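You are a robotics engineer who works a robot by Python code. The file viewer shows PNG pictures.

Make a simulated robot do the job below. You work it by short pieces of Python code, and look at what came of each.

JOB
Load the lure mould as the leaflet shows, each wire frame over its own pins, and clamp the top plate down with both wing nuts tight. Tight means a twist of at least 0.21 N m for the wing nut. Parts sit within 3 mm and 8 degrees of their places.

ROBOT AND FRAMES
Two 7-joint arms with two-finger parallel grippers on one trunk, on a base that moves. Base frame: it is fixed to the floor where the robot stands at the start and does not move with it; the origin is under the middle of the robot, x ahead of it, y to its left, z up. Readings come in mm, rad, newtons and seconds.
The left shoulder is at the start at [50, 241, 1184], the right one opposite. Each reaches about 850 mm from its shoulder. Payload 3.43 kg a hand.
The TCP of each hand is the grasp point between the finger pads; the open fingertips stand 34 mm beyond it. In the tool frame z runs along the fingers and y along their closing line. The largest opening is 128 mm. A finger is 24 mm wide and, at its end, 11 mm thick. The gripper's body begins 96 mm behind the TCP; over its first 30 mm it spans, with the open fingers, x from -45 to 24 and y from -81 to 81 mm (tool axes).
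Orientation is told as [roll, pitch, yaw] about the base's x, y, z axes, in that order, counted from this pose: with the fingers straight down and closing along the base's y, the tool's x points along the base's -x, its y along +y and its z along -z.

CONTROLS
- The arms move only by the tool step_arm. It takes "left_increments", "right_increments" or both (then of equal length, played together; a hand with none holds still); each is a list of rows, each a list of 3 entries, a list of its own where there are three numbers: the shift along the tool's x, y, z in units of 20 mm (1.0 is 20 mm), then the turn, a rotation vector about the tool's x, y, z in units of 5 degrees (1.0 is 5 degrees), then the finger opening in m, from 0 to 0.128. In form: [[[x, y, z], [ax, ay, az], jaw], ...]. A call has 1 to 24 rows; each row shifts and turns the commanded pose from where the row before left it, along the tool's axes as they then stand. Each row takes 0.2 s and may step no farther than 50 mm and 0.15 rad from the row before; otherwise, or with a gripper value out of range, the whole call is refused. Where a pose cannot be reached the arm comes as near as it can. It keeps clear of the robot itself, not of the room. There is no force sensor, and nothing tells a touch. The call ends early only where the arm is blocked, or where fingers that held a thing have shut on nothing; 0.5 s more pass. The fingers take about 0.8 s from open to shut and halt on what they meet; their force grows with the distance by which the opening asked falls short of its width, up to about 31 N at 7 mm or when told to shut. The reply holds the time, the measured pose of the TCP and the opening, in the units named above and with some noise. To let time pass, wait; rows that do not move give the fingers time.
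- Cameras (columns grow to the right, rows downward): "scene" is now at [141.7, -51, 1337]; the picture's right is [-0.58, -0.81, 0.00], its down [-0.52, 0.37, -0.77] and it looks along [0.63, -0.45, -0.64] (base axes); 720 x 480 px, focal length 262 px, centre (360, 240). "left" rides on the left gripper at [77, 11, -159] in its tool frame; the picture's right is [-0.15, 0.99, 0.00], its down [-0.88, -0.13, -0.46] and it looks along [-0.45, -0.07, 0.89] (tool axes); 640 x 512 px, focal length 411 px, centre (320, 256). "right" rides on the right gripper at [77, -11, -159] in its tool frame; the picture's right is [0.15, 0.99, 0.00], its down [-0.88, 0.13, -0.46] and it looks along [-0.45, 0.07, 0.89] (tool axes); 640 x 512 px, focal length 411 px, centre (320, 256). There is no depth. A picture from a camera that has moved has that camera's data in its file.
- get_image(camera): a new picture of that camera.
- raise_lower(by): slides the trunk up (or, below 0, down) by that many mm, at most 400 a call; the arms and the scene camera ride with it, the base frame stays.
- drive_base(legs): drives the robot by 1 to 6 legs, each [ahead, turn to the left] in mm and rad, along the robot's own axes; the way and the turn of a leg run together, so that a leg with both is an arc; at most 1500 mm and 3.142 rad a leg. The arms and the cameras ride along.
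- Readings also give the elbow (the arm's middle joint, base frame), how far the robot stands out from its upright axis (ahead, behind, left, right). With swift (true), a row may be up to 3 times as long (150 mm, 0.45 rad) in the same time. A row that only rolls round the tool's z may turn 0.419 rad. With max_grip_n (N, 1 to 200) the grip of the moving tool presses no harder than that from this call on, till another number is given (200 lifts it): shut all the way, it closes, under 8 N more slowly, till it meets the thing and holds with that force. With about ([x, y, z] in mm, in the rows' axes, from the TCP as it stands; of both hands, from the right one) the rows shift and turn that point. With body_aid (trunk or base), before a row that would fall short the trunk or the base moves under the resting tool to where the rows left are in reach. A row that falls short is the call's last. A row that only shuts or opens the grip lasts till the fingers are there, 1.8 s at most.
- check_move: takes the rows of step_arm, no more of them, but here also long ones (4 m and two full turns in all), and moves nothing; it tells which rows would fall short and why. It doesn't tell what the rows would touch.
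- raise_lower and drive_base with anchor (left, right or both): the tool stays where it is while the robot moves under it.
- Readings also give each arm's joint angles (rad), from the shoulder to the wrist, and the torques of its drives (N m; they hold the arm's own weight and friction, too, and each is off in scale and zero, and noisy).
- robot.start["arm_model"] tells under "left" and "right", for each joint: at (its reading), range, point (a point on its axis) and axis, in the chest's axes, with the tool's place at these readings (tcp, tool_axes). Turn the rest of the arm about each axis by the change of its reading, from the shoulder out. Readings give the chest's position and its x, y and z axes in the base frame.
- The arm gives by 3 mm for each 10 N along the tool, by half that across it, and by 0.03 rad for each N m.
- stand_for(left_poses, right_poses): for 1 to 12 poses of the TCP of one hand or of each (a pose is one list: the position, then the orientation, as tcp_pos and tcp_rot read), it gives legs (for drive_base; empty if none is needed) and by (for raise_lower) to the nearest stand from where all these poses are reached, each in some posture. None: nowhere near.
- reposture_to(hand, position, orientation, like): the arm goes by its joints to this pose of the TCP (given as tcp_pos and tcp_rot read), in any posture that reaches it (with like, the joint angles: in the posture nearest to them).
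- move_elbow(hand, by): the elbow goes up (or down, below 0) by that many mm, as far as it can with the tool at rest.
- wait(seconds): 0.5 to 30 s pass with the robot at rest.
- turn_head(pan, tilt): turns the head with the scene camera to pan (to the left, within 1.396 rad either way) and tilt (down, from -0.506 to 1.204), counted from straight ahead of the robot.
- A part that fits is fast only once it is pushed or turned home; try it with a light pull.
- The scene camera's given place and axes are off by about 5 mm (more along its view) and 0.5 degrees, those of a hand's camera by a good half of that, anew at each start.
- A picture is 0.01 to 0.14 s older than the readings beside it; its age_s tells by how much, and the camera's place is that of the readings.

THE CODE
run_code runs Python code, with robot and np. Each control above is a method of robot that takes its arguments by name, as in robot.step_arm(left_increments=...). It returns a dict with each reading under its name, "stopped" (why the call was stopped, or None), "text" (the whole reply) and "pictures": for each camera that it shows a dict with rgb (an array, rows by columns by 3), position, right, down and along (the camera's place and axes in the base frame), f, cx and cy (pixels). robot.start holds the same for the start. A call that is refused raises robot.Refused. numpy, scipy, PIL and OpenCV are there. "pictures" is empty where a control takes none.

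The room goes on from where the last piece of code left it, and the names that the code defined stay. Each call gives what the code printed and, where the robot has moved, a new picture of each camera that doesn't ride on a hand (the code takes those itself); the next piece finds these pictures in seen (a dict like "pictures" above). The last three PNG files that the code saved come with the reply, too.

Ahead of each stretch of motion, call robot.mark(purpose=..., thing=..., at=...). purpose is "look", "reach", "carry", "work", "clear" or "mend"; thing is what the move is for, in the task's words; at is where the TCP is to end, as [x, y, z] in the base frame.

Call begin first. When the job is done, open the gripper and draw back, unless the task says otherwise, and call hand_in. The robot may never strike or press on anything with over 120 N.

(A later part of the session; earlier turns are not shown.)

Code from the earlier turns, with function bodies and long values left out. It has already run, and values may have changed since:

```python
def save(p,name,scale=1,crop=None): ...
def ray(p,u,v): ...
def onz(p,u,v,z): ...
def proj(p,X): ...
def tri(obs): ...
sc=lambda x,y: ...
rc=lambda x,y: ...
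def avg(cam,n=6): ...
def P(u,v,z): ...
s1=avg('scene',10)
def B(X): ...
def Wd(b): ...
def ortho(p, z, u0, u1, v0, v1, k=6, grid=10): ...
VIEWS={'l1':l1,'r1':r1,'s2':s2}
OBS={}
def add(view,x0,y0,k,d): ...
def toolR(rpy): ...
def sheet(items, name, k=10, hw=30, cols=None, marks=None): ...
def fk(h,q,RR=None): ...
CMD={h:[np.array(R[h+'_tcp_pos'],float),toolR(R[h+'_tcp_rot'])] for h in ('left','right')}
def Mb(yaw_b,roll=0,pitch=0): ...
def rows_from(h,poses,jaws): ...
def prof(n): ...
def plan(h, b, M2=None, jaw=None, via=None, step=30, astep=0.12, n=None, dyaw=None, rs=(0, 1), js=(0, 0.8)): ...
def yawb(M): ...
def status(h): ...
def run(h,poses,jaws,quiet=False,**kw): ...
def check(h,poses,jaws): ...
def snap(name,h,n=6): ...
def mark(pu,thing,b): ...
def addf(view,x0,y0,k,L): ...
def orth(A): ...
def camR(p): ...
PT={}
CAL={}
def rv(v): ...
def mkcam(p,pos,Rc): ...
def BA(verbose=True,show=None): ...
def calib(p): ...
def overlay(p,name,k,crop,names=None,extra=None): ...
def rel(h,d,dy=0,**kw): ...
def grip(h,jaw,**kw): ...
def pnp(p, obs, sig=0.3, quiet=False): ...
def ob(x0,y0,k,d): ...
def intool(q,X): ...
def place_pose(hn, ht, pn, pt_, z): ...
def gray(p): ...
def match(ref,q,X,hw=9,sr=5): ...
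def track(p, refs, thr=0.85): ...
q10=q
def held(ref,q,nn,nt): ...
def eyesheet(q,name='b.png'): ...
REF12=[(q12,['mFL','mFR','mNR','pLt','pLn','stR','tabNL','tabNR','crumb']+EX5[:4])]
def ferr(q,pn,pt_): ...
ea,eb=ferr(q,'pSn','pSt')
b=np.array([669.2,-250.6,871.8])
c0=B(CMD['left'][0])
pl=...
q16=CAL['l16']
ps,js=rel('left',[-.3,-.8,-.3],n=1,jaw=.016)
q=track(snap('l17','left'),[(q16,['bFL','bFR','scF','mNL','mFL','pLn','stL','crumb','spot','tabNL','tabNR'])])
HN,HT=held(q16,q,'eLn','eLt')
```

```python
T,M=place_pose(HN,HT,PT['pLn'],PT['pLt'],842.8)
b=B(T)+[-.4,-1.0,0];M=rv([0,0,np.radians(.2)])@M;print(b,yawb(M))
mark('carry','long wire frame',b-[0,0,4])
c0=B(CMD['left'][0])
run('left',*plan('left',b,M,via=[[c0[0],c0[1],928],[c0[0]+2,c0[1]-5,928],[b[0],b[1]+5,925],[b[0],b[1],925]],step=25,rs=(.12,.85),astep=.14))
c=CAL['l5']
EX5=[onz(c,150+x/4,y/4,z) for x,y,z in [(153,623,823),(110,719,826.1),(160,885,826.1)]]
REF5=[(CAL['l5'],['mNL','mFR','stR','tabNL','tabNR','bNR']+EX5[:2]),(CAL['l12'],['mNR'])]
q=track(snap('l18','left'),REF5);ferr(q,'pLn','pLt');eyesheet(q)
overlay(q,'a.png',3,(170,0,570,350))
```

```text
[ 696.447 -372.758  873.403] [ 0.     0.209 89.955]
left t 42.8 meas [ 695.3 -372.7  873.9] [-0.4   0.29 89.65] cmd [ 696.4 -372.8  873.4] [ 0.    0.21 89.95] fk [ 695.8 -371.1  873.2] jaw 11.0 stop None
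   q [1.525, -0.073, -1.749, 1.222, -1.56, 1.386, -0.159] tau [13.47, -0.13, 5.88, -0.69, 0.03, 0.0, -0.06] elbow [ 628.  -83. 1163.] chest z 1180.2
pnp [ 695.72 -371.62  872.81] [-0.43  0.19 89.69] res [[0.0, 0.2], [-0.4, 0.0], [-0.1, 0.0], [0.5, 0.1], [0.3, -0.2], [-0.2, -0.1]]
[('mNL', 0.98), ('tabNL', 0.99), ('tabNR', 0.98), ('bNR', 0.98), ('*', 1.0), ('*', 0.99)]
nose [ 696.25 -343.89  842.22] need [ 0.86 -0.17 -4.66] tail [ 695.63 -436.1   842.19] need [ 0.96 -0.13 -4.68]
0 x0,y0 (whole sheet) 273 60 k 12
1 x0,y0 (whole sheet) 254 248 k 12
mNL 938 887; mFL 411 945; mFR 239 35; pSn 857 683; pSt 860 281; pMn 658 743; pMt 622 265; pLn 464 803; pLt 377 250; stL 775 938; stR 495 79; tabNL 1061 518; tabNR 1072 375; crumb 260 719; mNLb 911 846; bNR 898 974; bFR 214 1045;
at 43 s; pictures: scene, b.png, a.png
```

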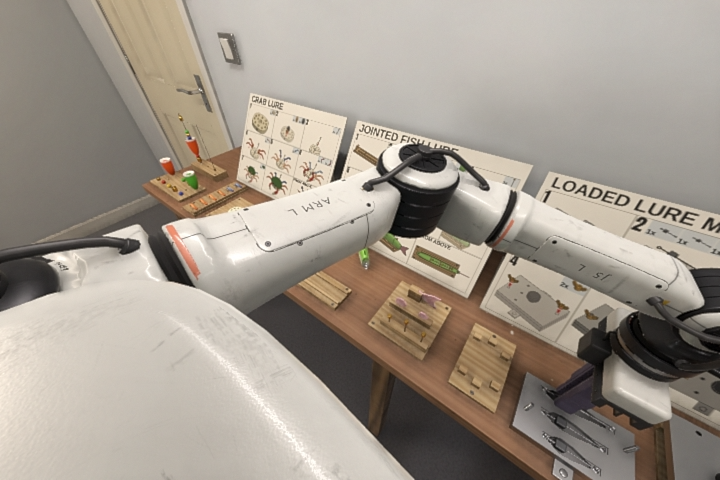

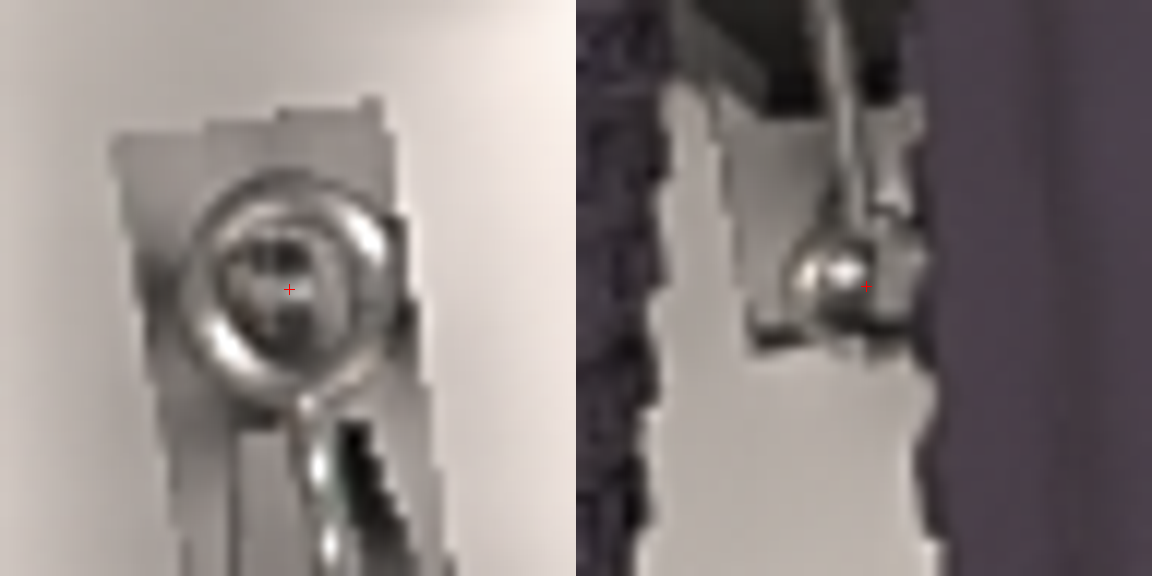

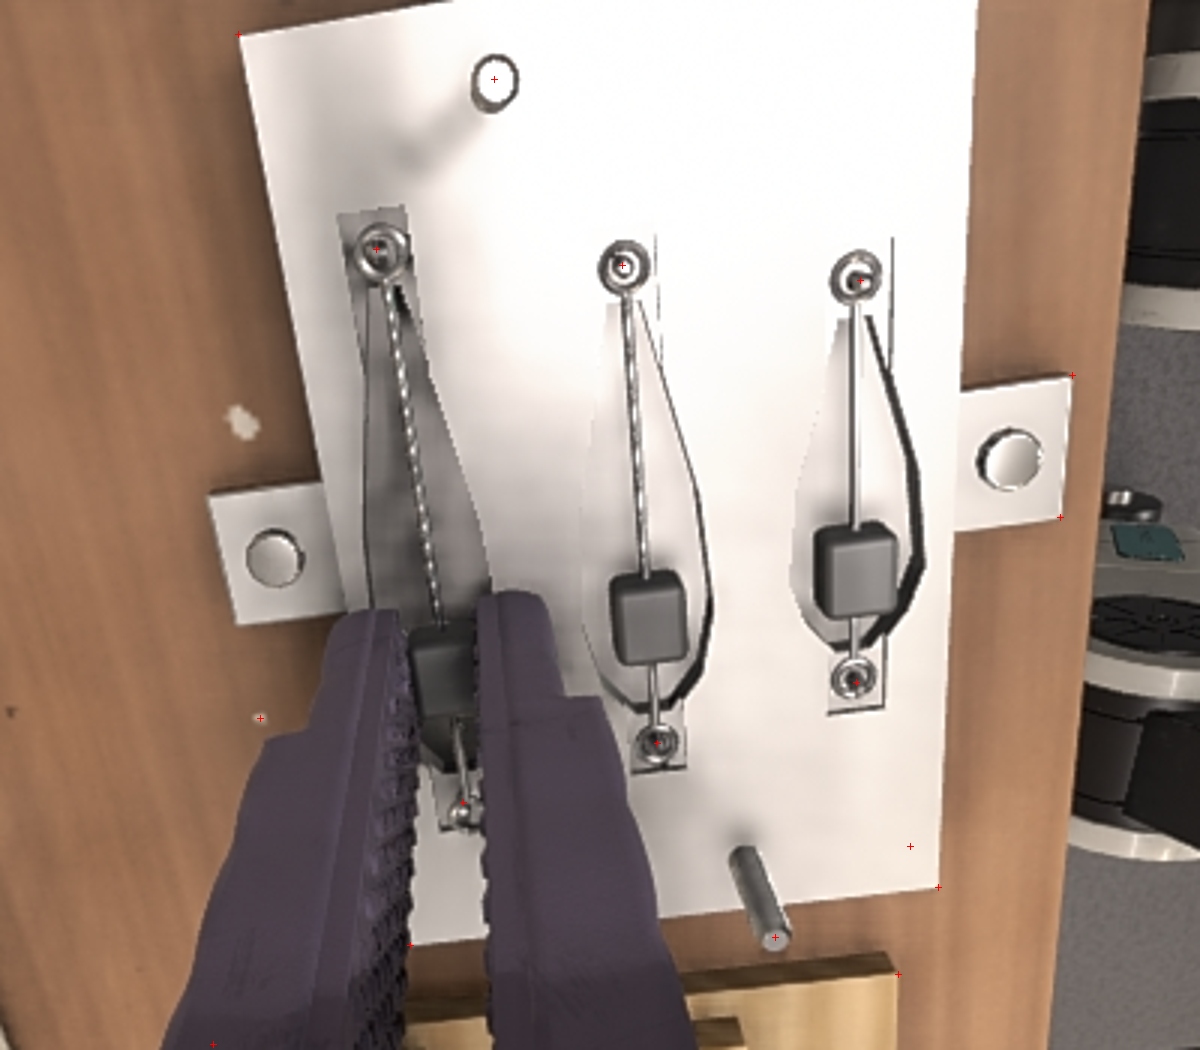

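```python
q18=q
REF18=[(q18,['mNL','stR','stL','tabNL','tabNR','crumb','bNR','pSt','pMt']+EX5)]
run('left',*rel('left',[.8,-.2,-2.4],n=2))
q=track(snap('l19','left'),REF18);ea,eb=ferr(q,'pLn','pLt');eyesheet(q)
```

```text
left t 43.5 meas [ 698.1 -373.   872.1] [-0.4   0.29 89.65] cmd [ 697.2 -373.   871. ] [ 0.    0.21 89.95] fk [ 696.8 -372.5  872.2] jaw 11.0 stop None
   q [1.522, -0.079, -1.749, 1.21, -1.56, 1.386, -0.166] tau [13.51, -0.99, 5.79, -0.08, -0.02, 0.0, -0.05] elbow [ 628.  -82. 1162.] chest z 1180.2
pnp [ 697.55 -372.07  871.57] [-0.41  0.26 89.73] res [[0.0, 0.0], [0.0, -0.1], [0.1, 0.0], [-0.1, 0.0], [-0.1, 0.0], [0.1, 0.1], [0.0, 0.0], [0.0, 0.0], [0.0, 0.0], [0.1, 0.0], [-0.1, 0.1], [-0.1, -0.1]]
[('mNL', 1.0), ('stR', 0.95), ('stL', 0.95), ('tabNL', 0.99), ('tabNR', 1.0), ('crumb', 0.9), ('bNR', 0.99), ('pSt', 0.98), ('pMt', 0.96), ('*', 1.0), ('*', 0.99), ('*', 1.0)]
nose [ 698.04 -344.38  840.95] need [-0.93  0.32 -3.39] tail [ 697.48 -436.59  841.03] need [-0.89  0.36 -3.53]
0 x0,y0 (whole sheet) 273 60 k 12
1 x0,y0 (whole sheet) 254 248 k 12
at 44 s; pictures: scene, b.png
```

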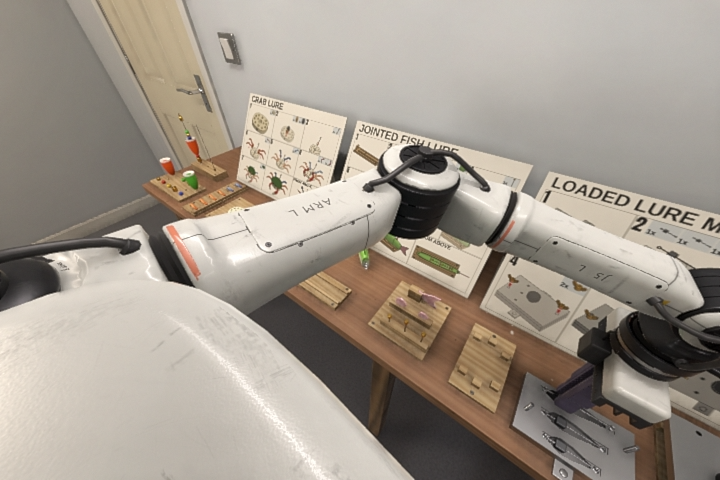

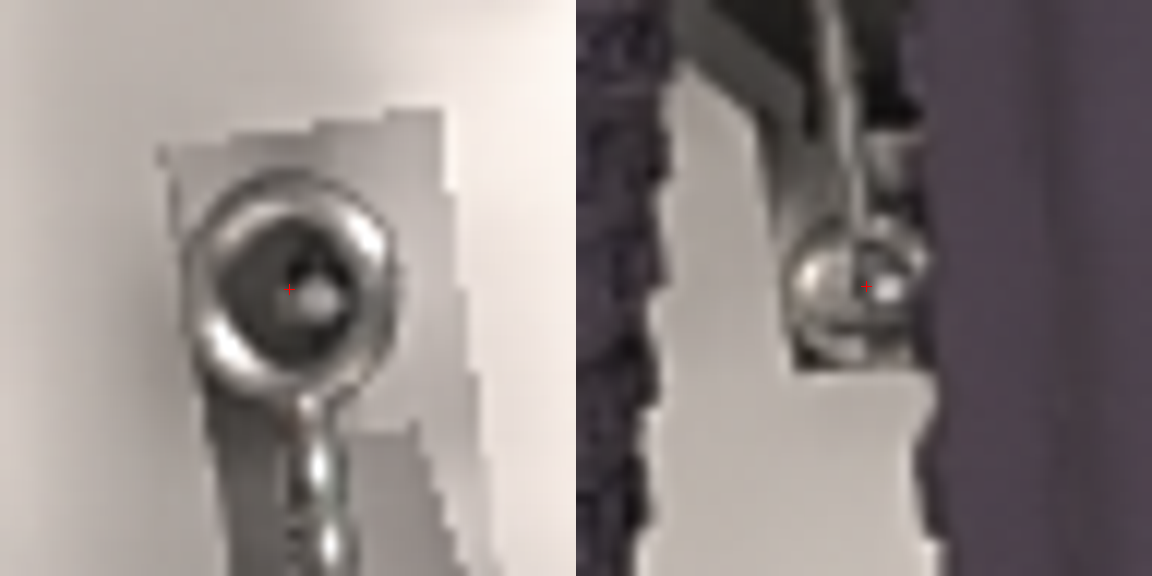

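```python
run('left',*rel('left',[-.45,.15,-1.7],n=1))
q=track(snap('l20','left'),REF18);ea,eb=ferr(q,'pLn','pLt');eyesheet(q)
```

```text
left t 44.0 meas [ 696.1 -371.9  870.4] [-0.4   0.34 89.65] cmd [ 696.8 -372.8  869.3] [ 0.    0.21 89.95] fk [ 696.5 -371.1  869.6] jaw 11.0 stop None
   q [1.518, -0.075, -1.752, 1.215, -1.564, 1.382, -0.162] tau [13.52, -0.57, 5.84, -0.08, -0.06, -0.05, -0.05] elbow [ 629.  -84. 1161.] chest z 1180.2
pnp [ 696.78 -371.55  869.79] [-0.42  0.26 89.68] res [[-0.0, -0.1], [-0.0, -0.0], [0.1, 0.1], [-0.2, 0.0], [-0.0, 0.0], [0.2, 0.1], [0.1, 0.0], [-0.0, -0.0], [-0.0, -0.0], [0.1, -0.0], [-0.2, -0.0], [-0.0, -0.1]]
[('mNL', 1.0), ('stR', 0.98), ('stL', 0.93), ('tabNL', 0.99), ('tabNR', 0.99), ('crumb', 0.93), ('bNR', 0.99), ('pSt', 0.96), ('pMt', 0.97), ('*', 1.0), ('*', 1.0), ('*', 1.0)]
nose [ 697.3  -343.85  839.16] need [-0.19 -0.2  -1.61] tail [ 696.67 -436.07  839.25] need [-0.07 -0.16 -1.74]
0 x0,y0 (whole sheet) 273 60 k 12
1 x0,y0 (whole sheet) 254 248 k 12
at 44 s; pictures: scene, b.png
```

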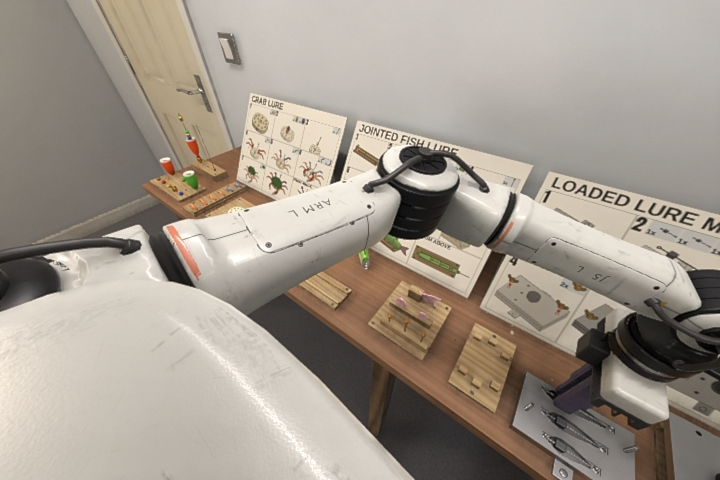

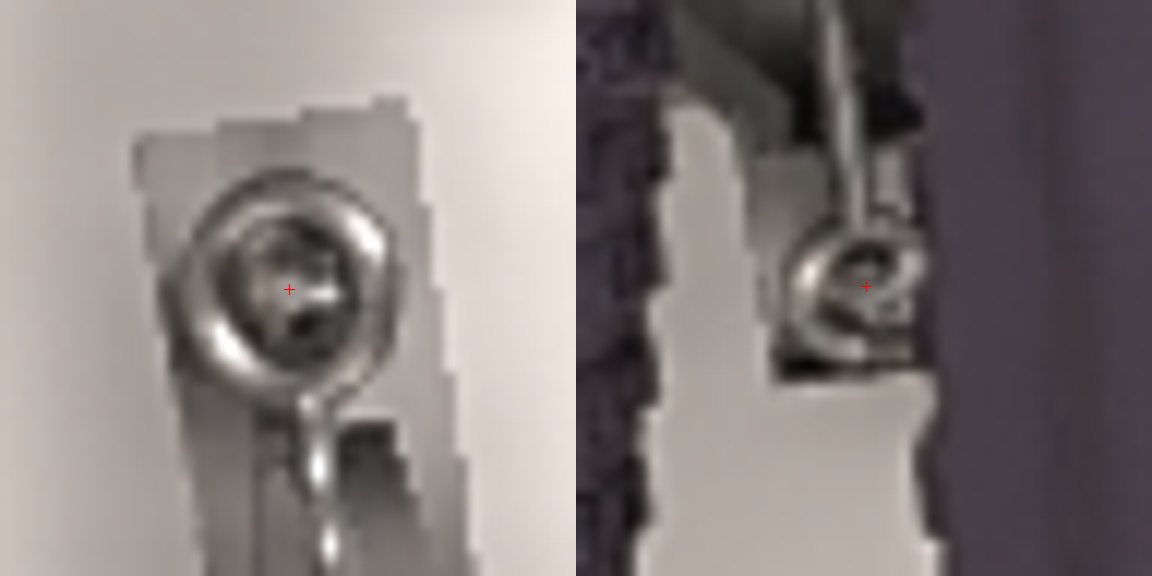

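```python
mark('clear','long wire frame',[697,-372,910])
grip('left',0.019)
q=track(snap('l21','left'),REF18);save(q,'a.png',4,(230,50,500,320))
r21=snap('r21','right',10)
save(r21,'b.png',10,(350,195,470,325))
```

```text
left t 44.8 meas [ 696.3 -372.1  870.3] [-0.11 -0.29 89.77] cmd [ 696.8 -372.8  869.3] [ 0.    0.21 89.95] fk [ 696.4 -371.9  870.1] jaw 19.3 stop None
   q [1.518, -0.084, -1.751, 1.201, -1.559, 1.391, -0.171] tau [13.08, -0.87, 5.63, -0.43, -0.03, -0.11, -0.04] elbow [ 631.  -83. 1160.] chest z 1180.2
pnp [ 696.92 -371.57  869.4 ] [-0.1  -0.21 89.73] res [[0.1, 0.0], [0.0, 0.0], [0.1, 0.1], [-0.0, -0.1], [-0.1, 0.0], [-0.0, -0.0], [0.0, 0.0], [0.0, 0.0], [0.0, -0.0], [0.0, -0.0], [-0.1, -0.1]]
[('mNL', 1.0), ('stR', 0.96), ('stL', 0.94), ('tabNL', 0.98), ('tabNR', 1.0), ('bNR', 1.0), ('pSt', 0.97), ('pMt', 0.96), ('*', 1.0), ('*', 0.99), ('*', 0.99)]
at 45 s; pictures: scene, a.png, b.png
```

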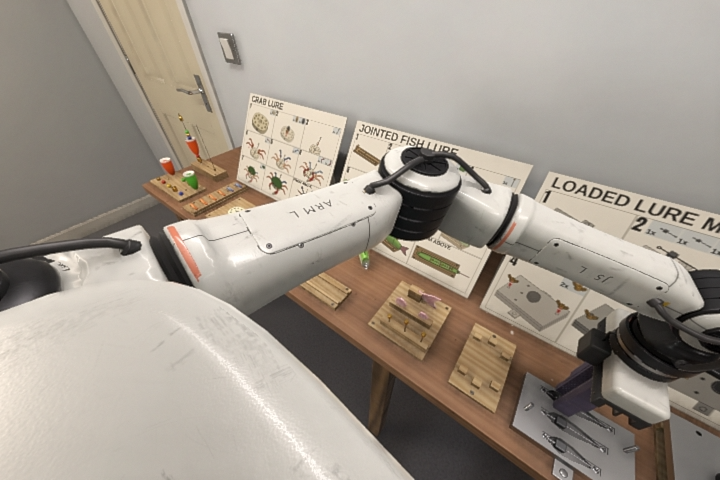

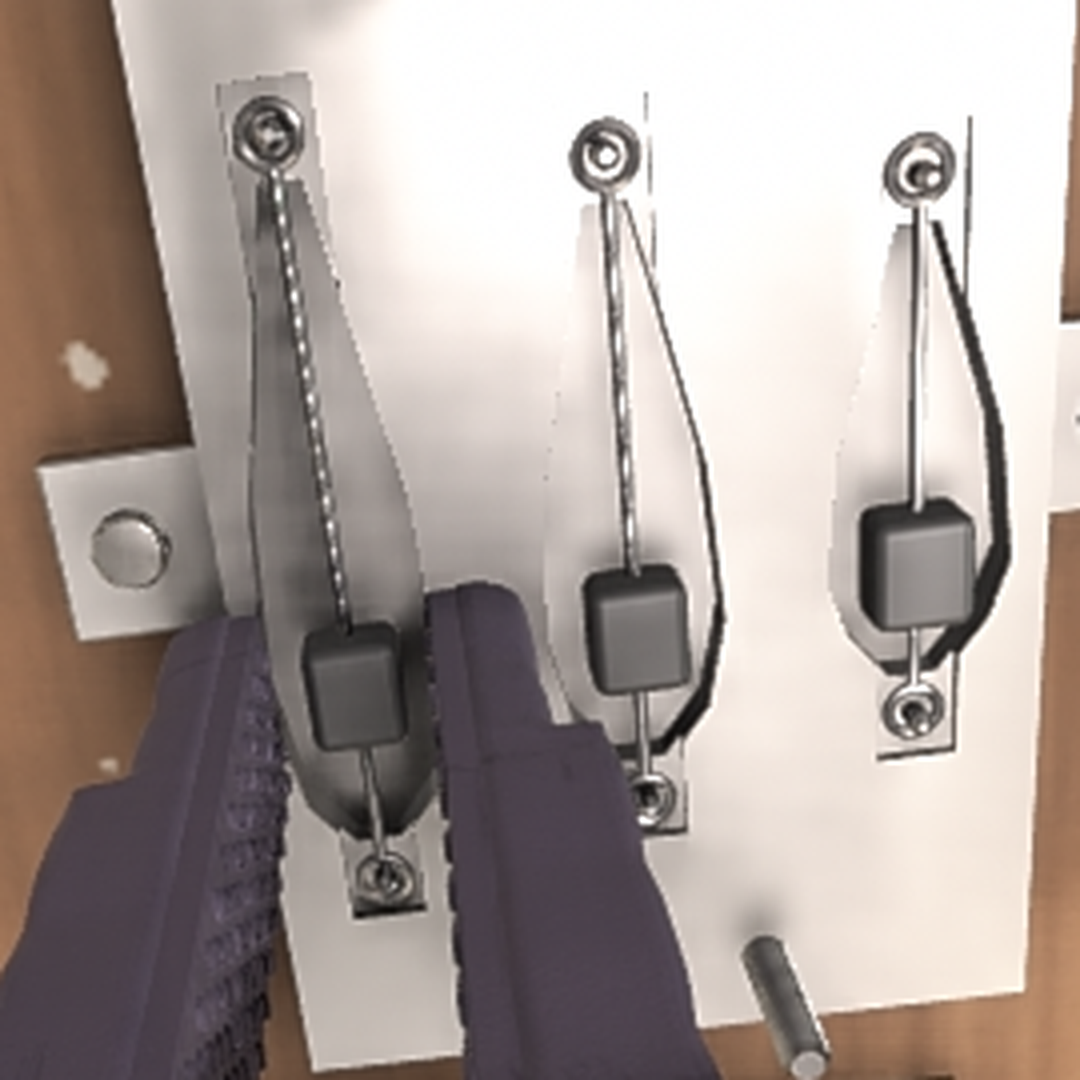

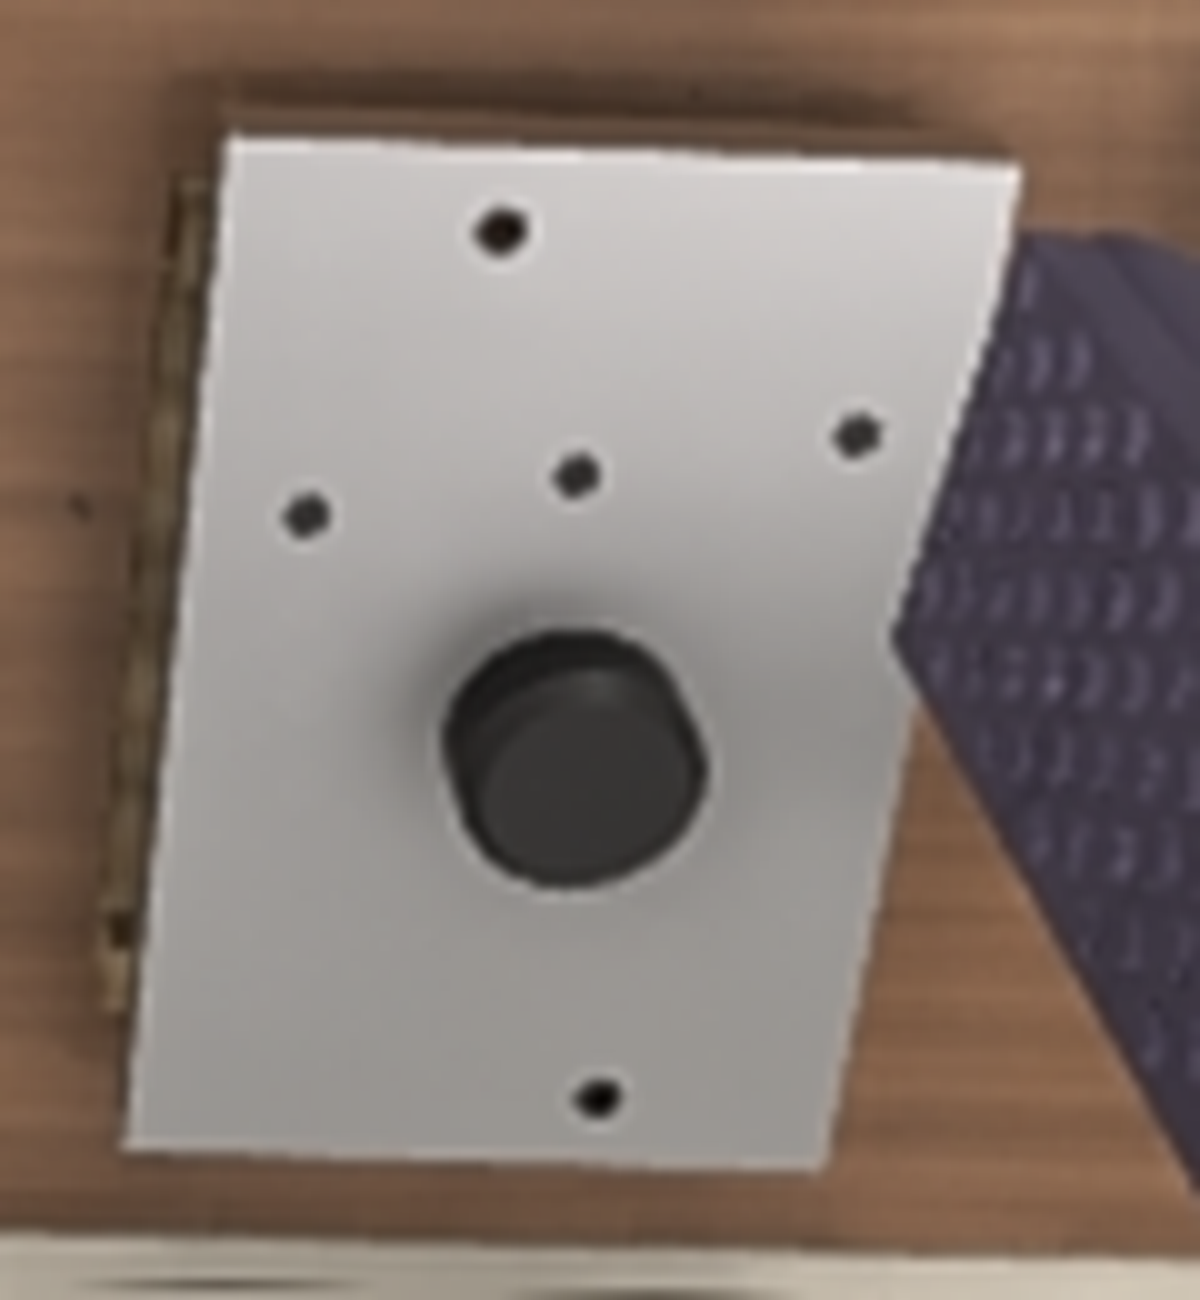

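```python
add('r21',350,195,10,dict(tNR=(230,133),tNL=(1024,162),tFL=(823,1172),tFR=(124,1148),hN=(501,232),hF=(597,1099),g1=(307,516),g2=(577,475),g3=(857,436),knob=(587,778)))
add('s1',0,130,3,dict(tNR=(1167,520),tNL=(1067,595),tFL=(947,467),tFR=(1040,411),hN=(1124,534),hF=(988,456),g1=(1107,487),g2=(1081,517),g3=(1051,549),knob=(1053,471)))
VIEWS['s1']=s1
add('l1',0,0,2,dict(tNR=(131,553),tFL=(399,724),hF=(342,721),hN=(195,555)))
cv={'r21':calib(r21),'s1':calib(s1),'l1':CAL['l1']}
for n in ['tNR','tNL','tFL','tFR','hN','hF','g1','g2','g3','knob']:
    X,res=tri([(cv[k],*uv) for k,uv in OBS[n].items()]);print(n,B(X).round(1),res);PT[n]=X
c=CAL['s2']
for x,y,z in [(228,247,839),(378,283,839),(312,288,832)]: print('nut2',B(onz(c,295+x/16,225+y/16,z)))
c=CAL['r1']
for x,y,z in [(228,432,839),(468,298,839),(342,337,832)]: print('nut1',B(onz(c,305+x/14,255+y/14,z)))
for nm,(x,y) in dict(g1=(588,553),g1b=(585,572),g2=(585,620)).items(): print(nm,B(onz(c,x/2,y/2,835)))
c=CAL['s2']
for nm,(x,y,z) in dict(green=(728,510,845),cradle=(575,515,850),cradle2=(590,513,835),crabboard=(632,448,830),crabboard2=(528,527,830),shell=(595,438,860)).items(): print(nm,B(onz(c,x/2,y/2,z)))
```

```text
tNR [ 621.8 -598.6  847.9] [array([0.2, 1.5]), array([0.7, 0.6]), array([0.2, 0.1])]
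tNL [ 623.1 -500.1  849.7] [array([0.2, 2.3]), array([1., 1.])]
tFL [ 772.1 -502.5  851.1] [array([0.1, 1.3]), array([0.6, 1.5]), array([-0.4,  1.7])]
tFR [ 773.2 -600.2  849.3] [array([0.2, 2. ]), array([0.7, 0.8])]
hN [ 632.4 -564.1  850.2] [array([0.2, 1.1]), array([0.9, 1. ]), array([0.3, 1.3])]
hF [ 761.4 -535.3  849.8] [array([0.2, 1.2]), array([0.7, 1. ]), array([0. , 1.1])]
g1 [ 672.8 -584.6  851.4] [array([0.2, 1.8]), array([0.7, 0.7])]
g2 [ 665.7 -550.6  851.1] [array([0.2, 1.5]), array([0.6, 0.6])]
g3 [ 659.3 -515.6  851. ] [array([0.2, 1.5]), array([0.6, 0.7])]
knob [ 696.3 -550.3  876.7] [array([0.2, 1.9]), array([0.7, 0.8])]
nut2 [732.379 242.177 839.   ]
nut2 [740.954 214.924 839.   ]
nut2 [738.298 229.111 832.   ]
nut1 [ 738.811 -658.647  839.   ]
nut1 [ 722.874 -635.748  839.   ]
nut1 [ 731.726 -647.517  832.   ]
g1 [ 727.324 -696.58   835.   ]
g1b [ 742.658 -698.633  835.   ]
g2 [ 782.968 -698.607  835.   ]
green [771.301  83.72  845.   ]
cradle [646.633 231.868 850.   ]
cradle2 [668.686 231.936 835.   ]
crabboard [803.354 285.589 830.   ]
crabboard2 [607.112 282.369 830.   ]
shell [763.718 316.555 860.   ]
at 45 s; pictures: none, as the robot has not moved
```

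```python
c=CAL['s2'];print('fish leaflet foot',B(onz(c,655/2,455/2,823)),B(onz(c,935/2,598/2,823)))
c0=B(CMD['left'][0]);b=np.array([735,222,925.])
mark('reach','left wing nut',[737,229,858])
pl=plan('left',b,Mb(107.5),via=[[c0[0],c0[1],985],[c0[0],c0[1]+15,1000],[700,-100,985],[730,190,1000]],step=40,rs=(.12,.85),jaw=.04,js=(.2,.8))
print(len(pl[0]),[B(p[0]).round(0).tolist() for p in pl[0]])
check('left',*pl)
```

```text
fish leaflet foot [817.323 252.548 823.   ] [ 814.397 -176.496  823.   ]
22 [[697.0, -373.0, 875.0], [697.0, -373.0, 888.0], [697.0, -371.0, 908.0], [697.0, -363.0, 935.0], [698.0, -340.0, 960.0], [699.0, -302.0, 974.0], [700.0, -263.0, 981.0], [702.0, -223.0, 984.0], [704.0, -184.0, 986.0], [706.0, -144.0, 987.0], [708.0, -104.0, 987.0], [711.0, -64.0, 986.0], [713.0, -24.0, 984.0], [716.0, 15.0, 982.0], [719.0, 55.0, 979.0], [722.0, 95.0, 974.0], [726.0, 134.0, 968.0], [729.0, 168.0, 960.0], [732.0, 193.0, 950.0], [733.0, 210.0, 940.0], [735.0, 219.0, 930.0], [735.0, 222.0, 925.0]]
every row is in reach
at 45 s; pictures: scene
```

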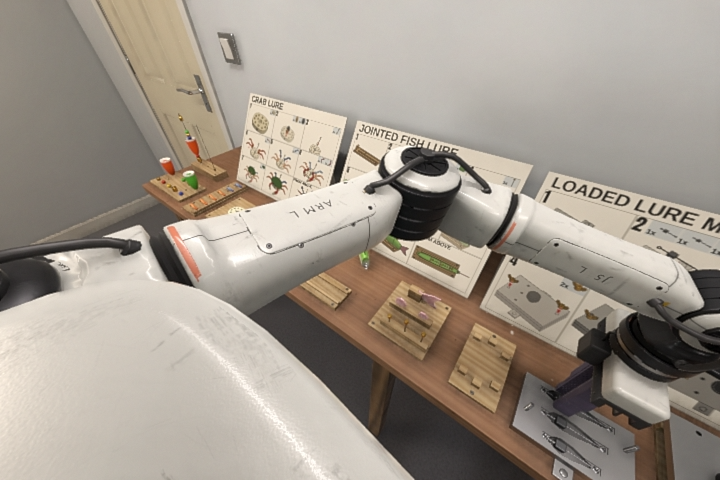

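```python
run('left',*pl)
n1=snap('n1','left')
mark('reach','top plate',[697,-550,888])
pl=plan('right',[688,-548,960],Mb(-.5),0.06,via=[[660,-560,1080]],step=35)
check('right',*pl)
run('right',*pl)
r22=snap('r22','right')
save(n1,'a.png',8,(260,150,400,290))
overlay(r22,'b.png',2,(0,0,640,400))
```

```text
left t 49.7 meas [735.8 223.2 926.2] [ -0.17  -0.17 107.13] cmd [735. 222. 925.] [  0.    0.  107.5] fk [735.7 223.4 925.8] jaw 39.1 stop None
   q [1.641, 1.379, -1.721, 1.541, -1.557, 1.491, -0.993] tau [8.59, -0.81, 6.09, 0.17, -0.14, -0.18, 0.01] elbow [ 441.  288. 1186.] chest z 1183.2
every row is in reach
right t 52.4 meas [ 686.9 -547.4  959.1] [-0.06  0.06 -0.53] cmd [ 688. -548.  960.] [ 0.   0.  -0.5] fk [ 687.5 -546.5  958.5] jaw 61.8 stop None
   q [-0.902, 2.48, 0.66, 1.756, -1.087, 1.084, -2.522] tau [13.59, 2.43, 4.52, -1.99, -0.11, -0.11, 0.01] elbow [ 458. -688. 1332.] chest z 1183.2
mFL 1236 490; mFR 851 437; pSn 1232 248; pSt 1046 218; pMn 1205 351; pMt 990 319; pLn 1180 445; pLt 939 412; stR 929 377; tabNL 1203 115; tabNR 1134 103; crumb 1084 508; bFR 1228 588; mNR 932 147; mNRb 919 146; tNR 497 116; tNL 821 171; tFL 724 587; tFR 468 557; hN 608 173; hF 643 551; g1 529 298; g2 637 290; g3 748 285; knob 625 407;
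at 52 s; pictures: scene, a.png, b.png
```

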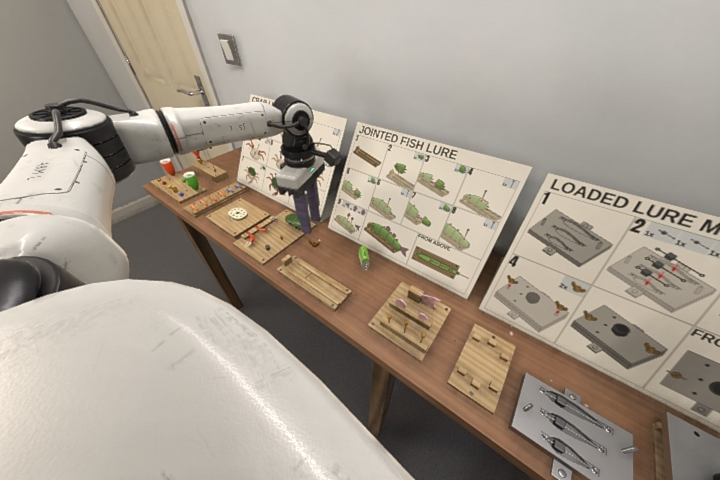

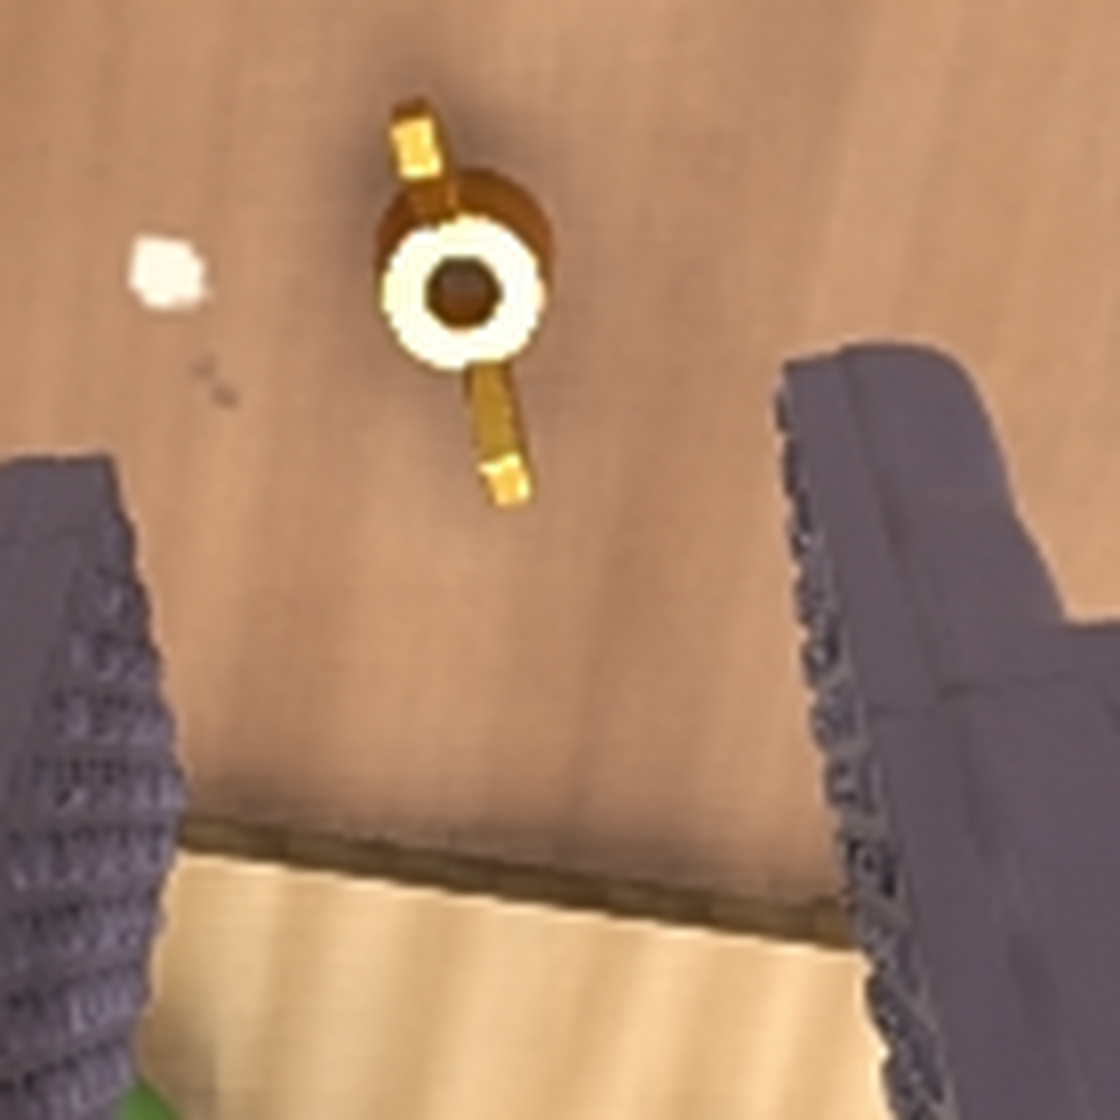

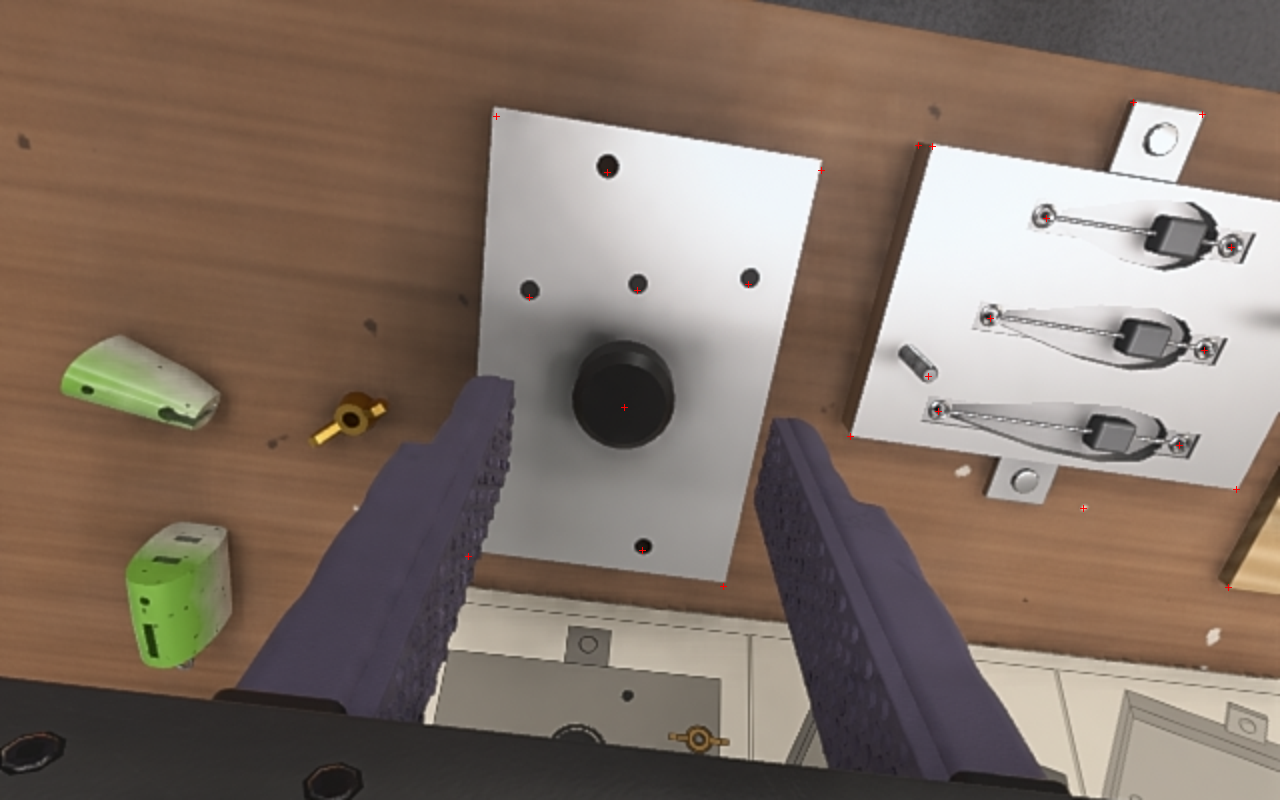

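```python
pp=[(Wd([695,-550,888]),Mb(0)),(Wd([695,-550,935]),Mb(0)),(Wd([675,-470,945]),Mb(-45)),(Wd([662,-390,935]),Mb(-90)),(Wd([662,-390,888]),Mb(-90)),(Wd([662,-390,940]),Mb(-90)),(Wd([731,-647,930]),Mb(-55)),(Wd([731,-647,857]),Mb(-55)),(Wd([731,-647,930]),Mb(-55)),(Wd([677,-454,930]),Mb(-20)),(Wd([677,-454,885]),Mb(-20)),(Wd([677,-454,885]),Mb(-110)),(Wd([677,-454,885]),Mb(-200))]
check('right',pp,[.06]*len(pp))
save(r22,'a.png',5,(225,40,425,300))
save(r22,'b.png',5,(410,40,640,305))
save(r22,'c.png',12,(130,170,220,240))
```

```text
right hand would fall short: row 4, 5, 6, 7, 11, 12, 13 (row 4: joint 1, 2 at its end (1 is at the shoulder); short by 49.0 mm and 0.454 rad; another posture of the arm reaches the last pose; with body_aid the robot looks for a place from which the rows are in reach)
at 52 s; pictures: scene, a.png, b.png, c.png
```

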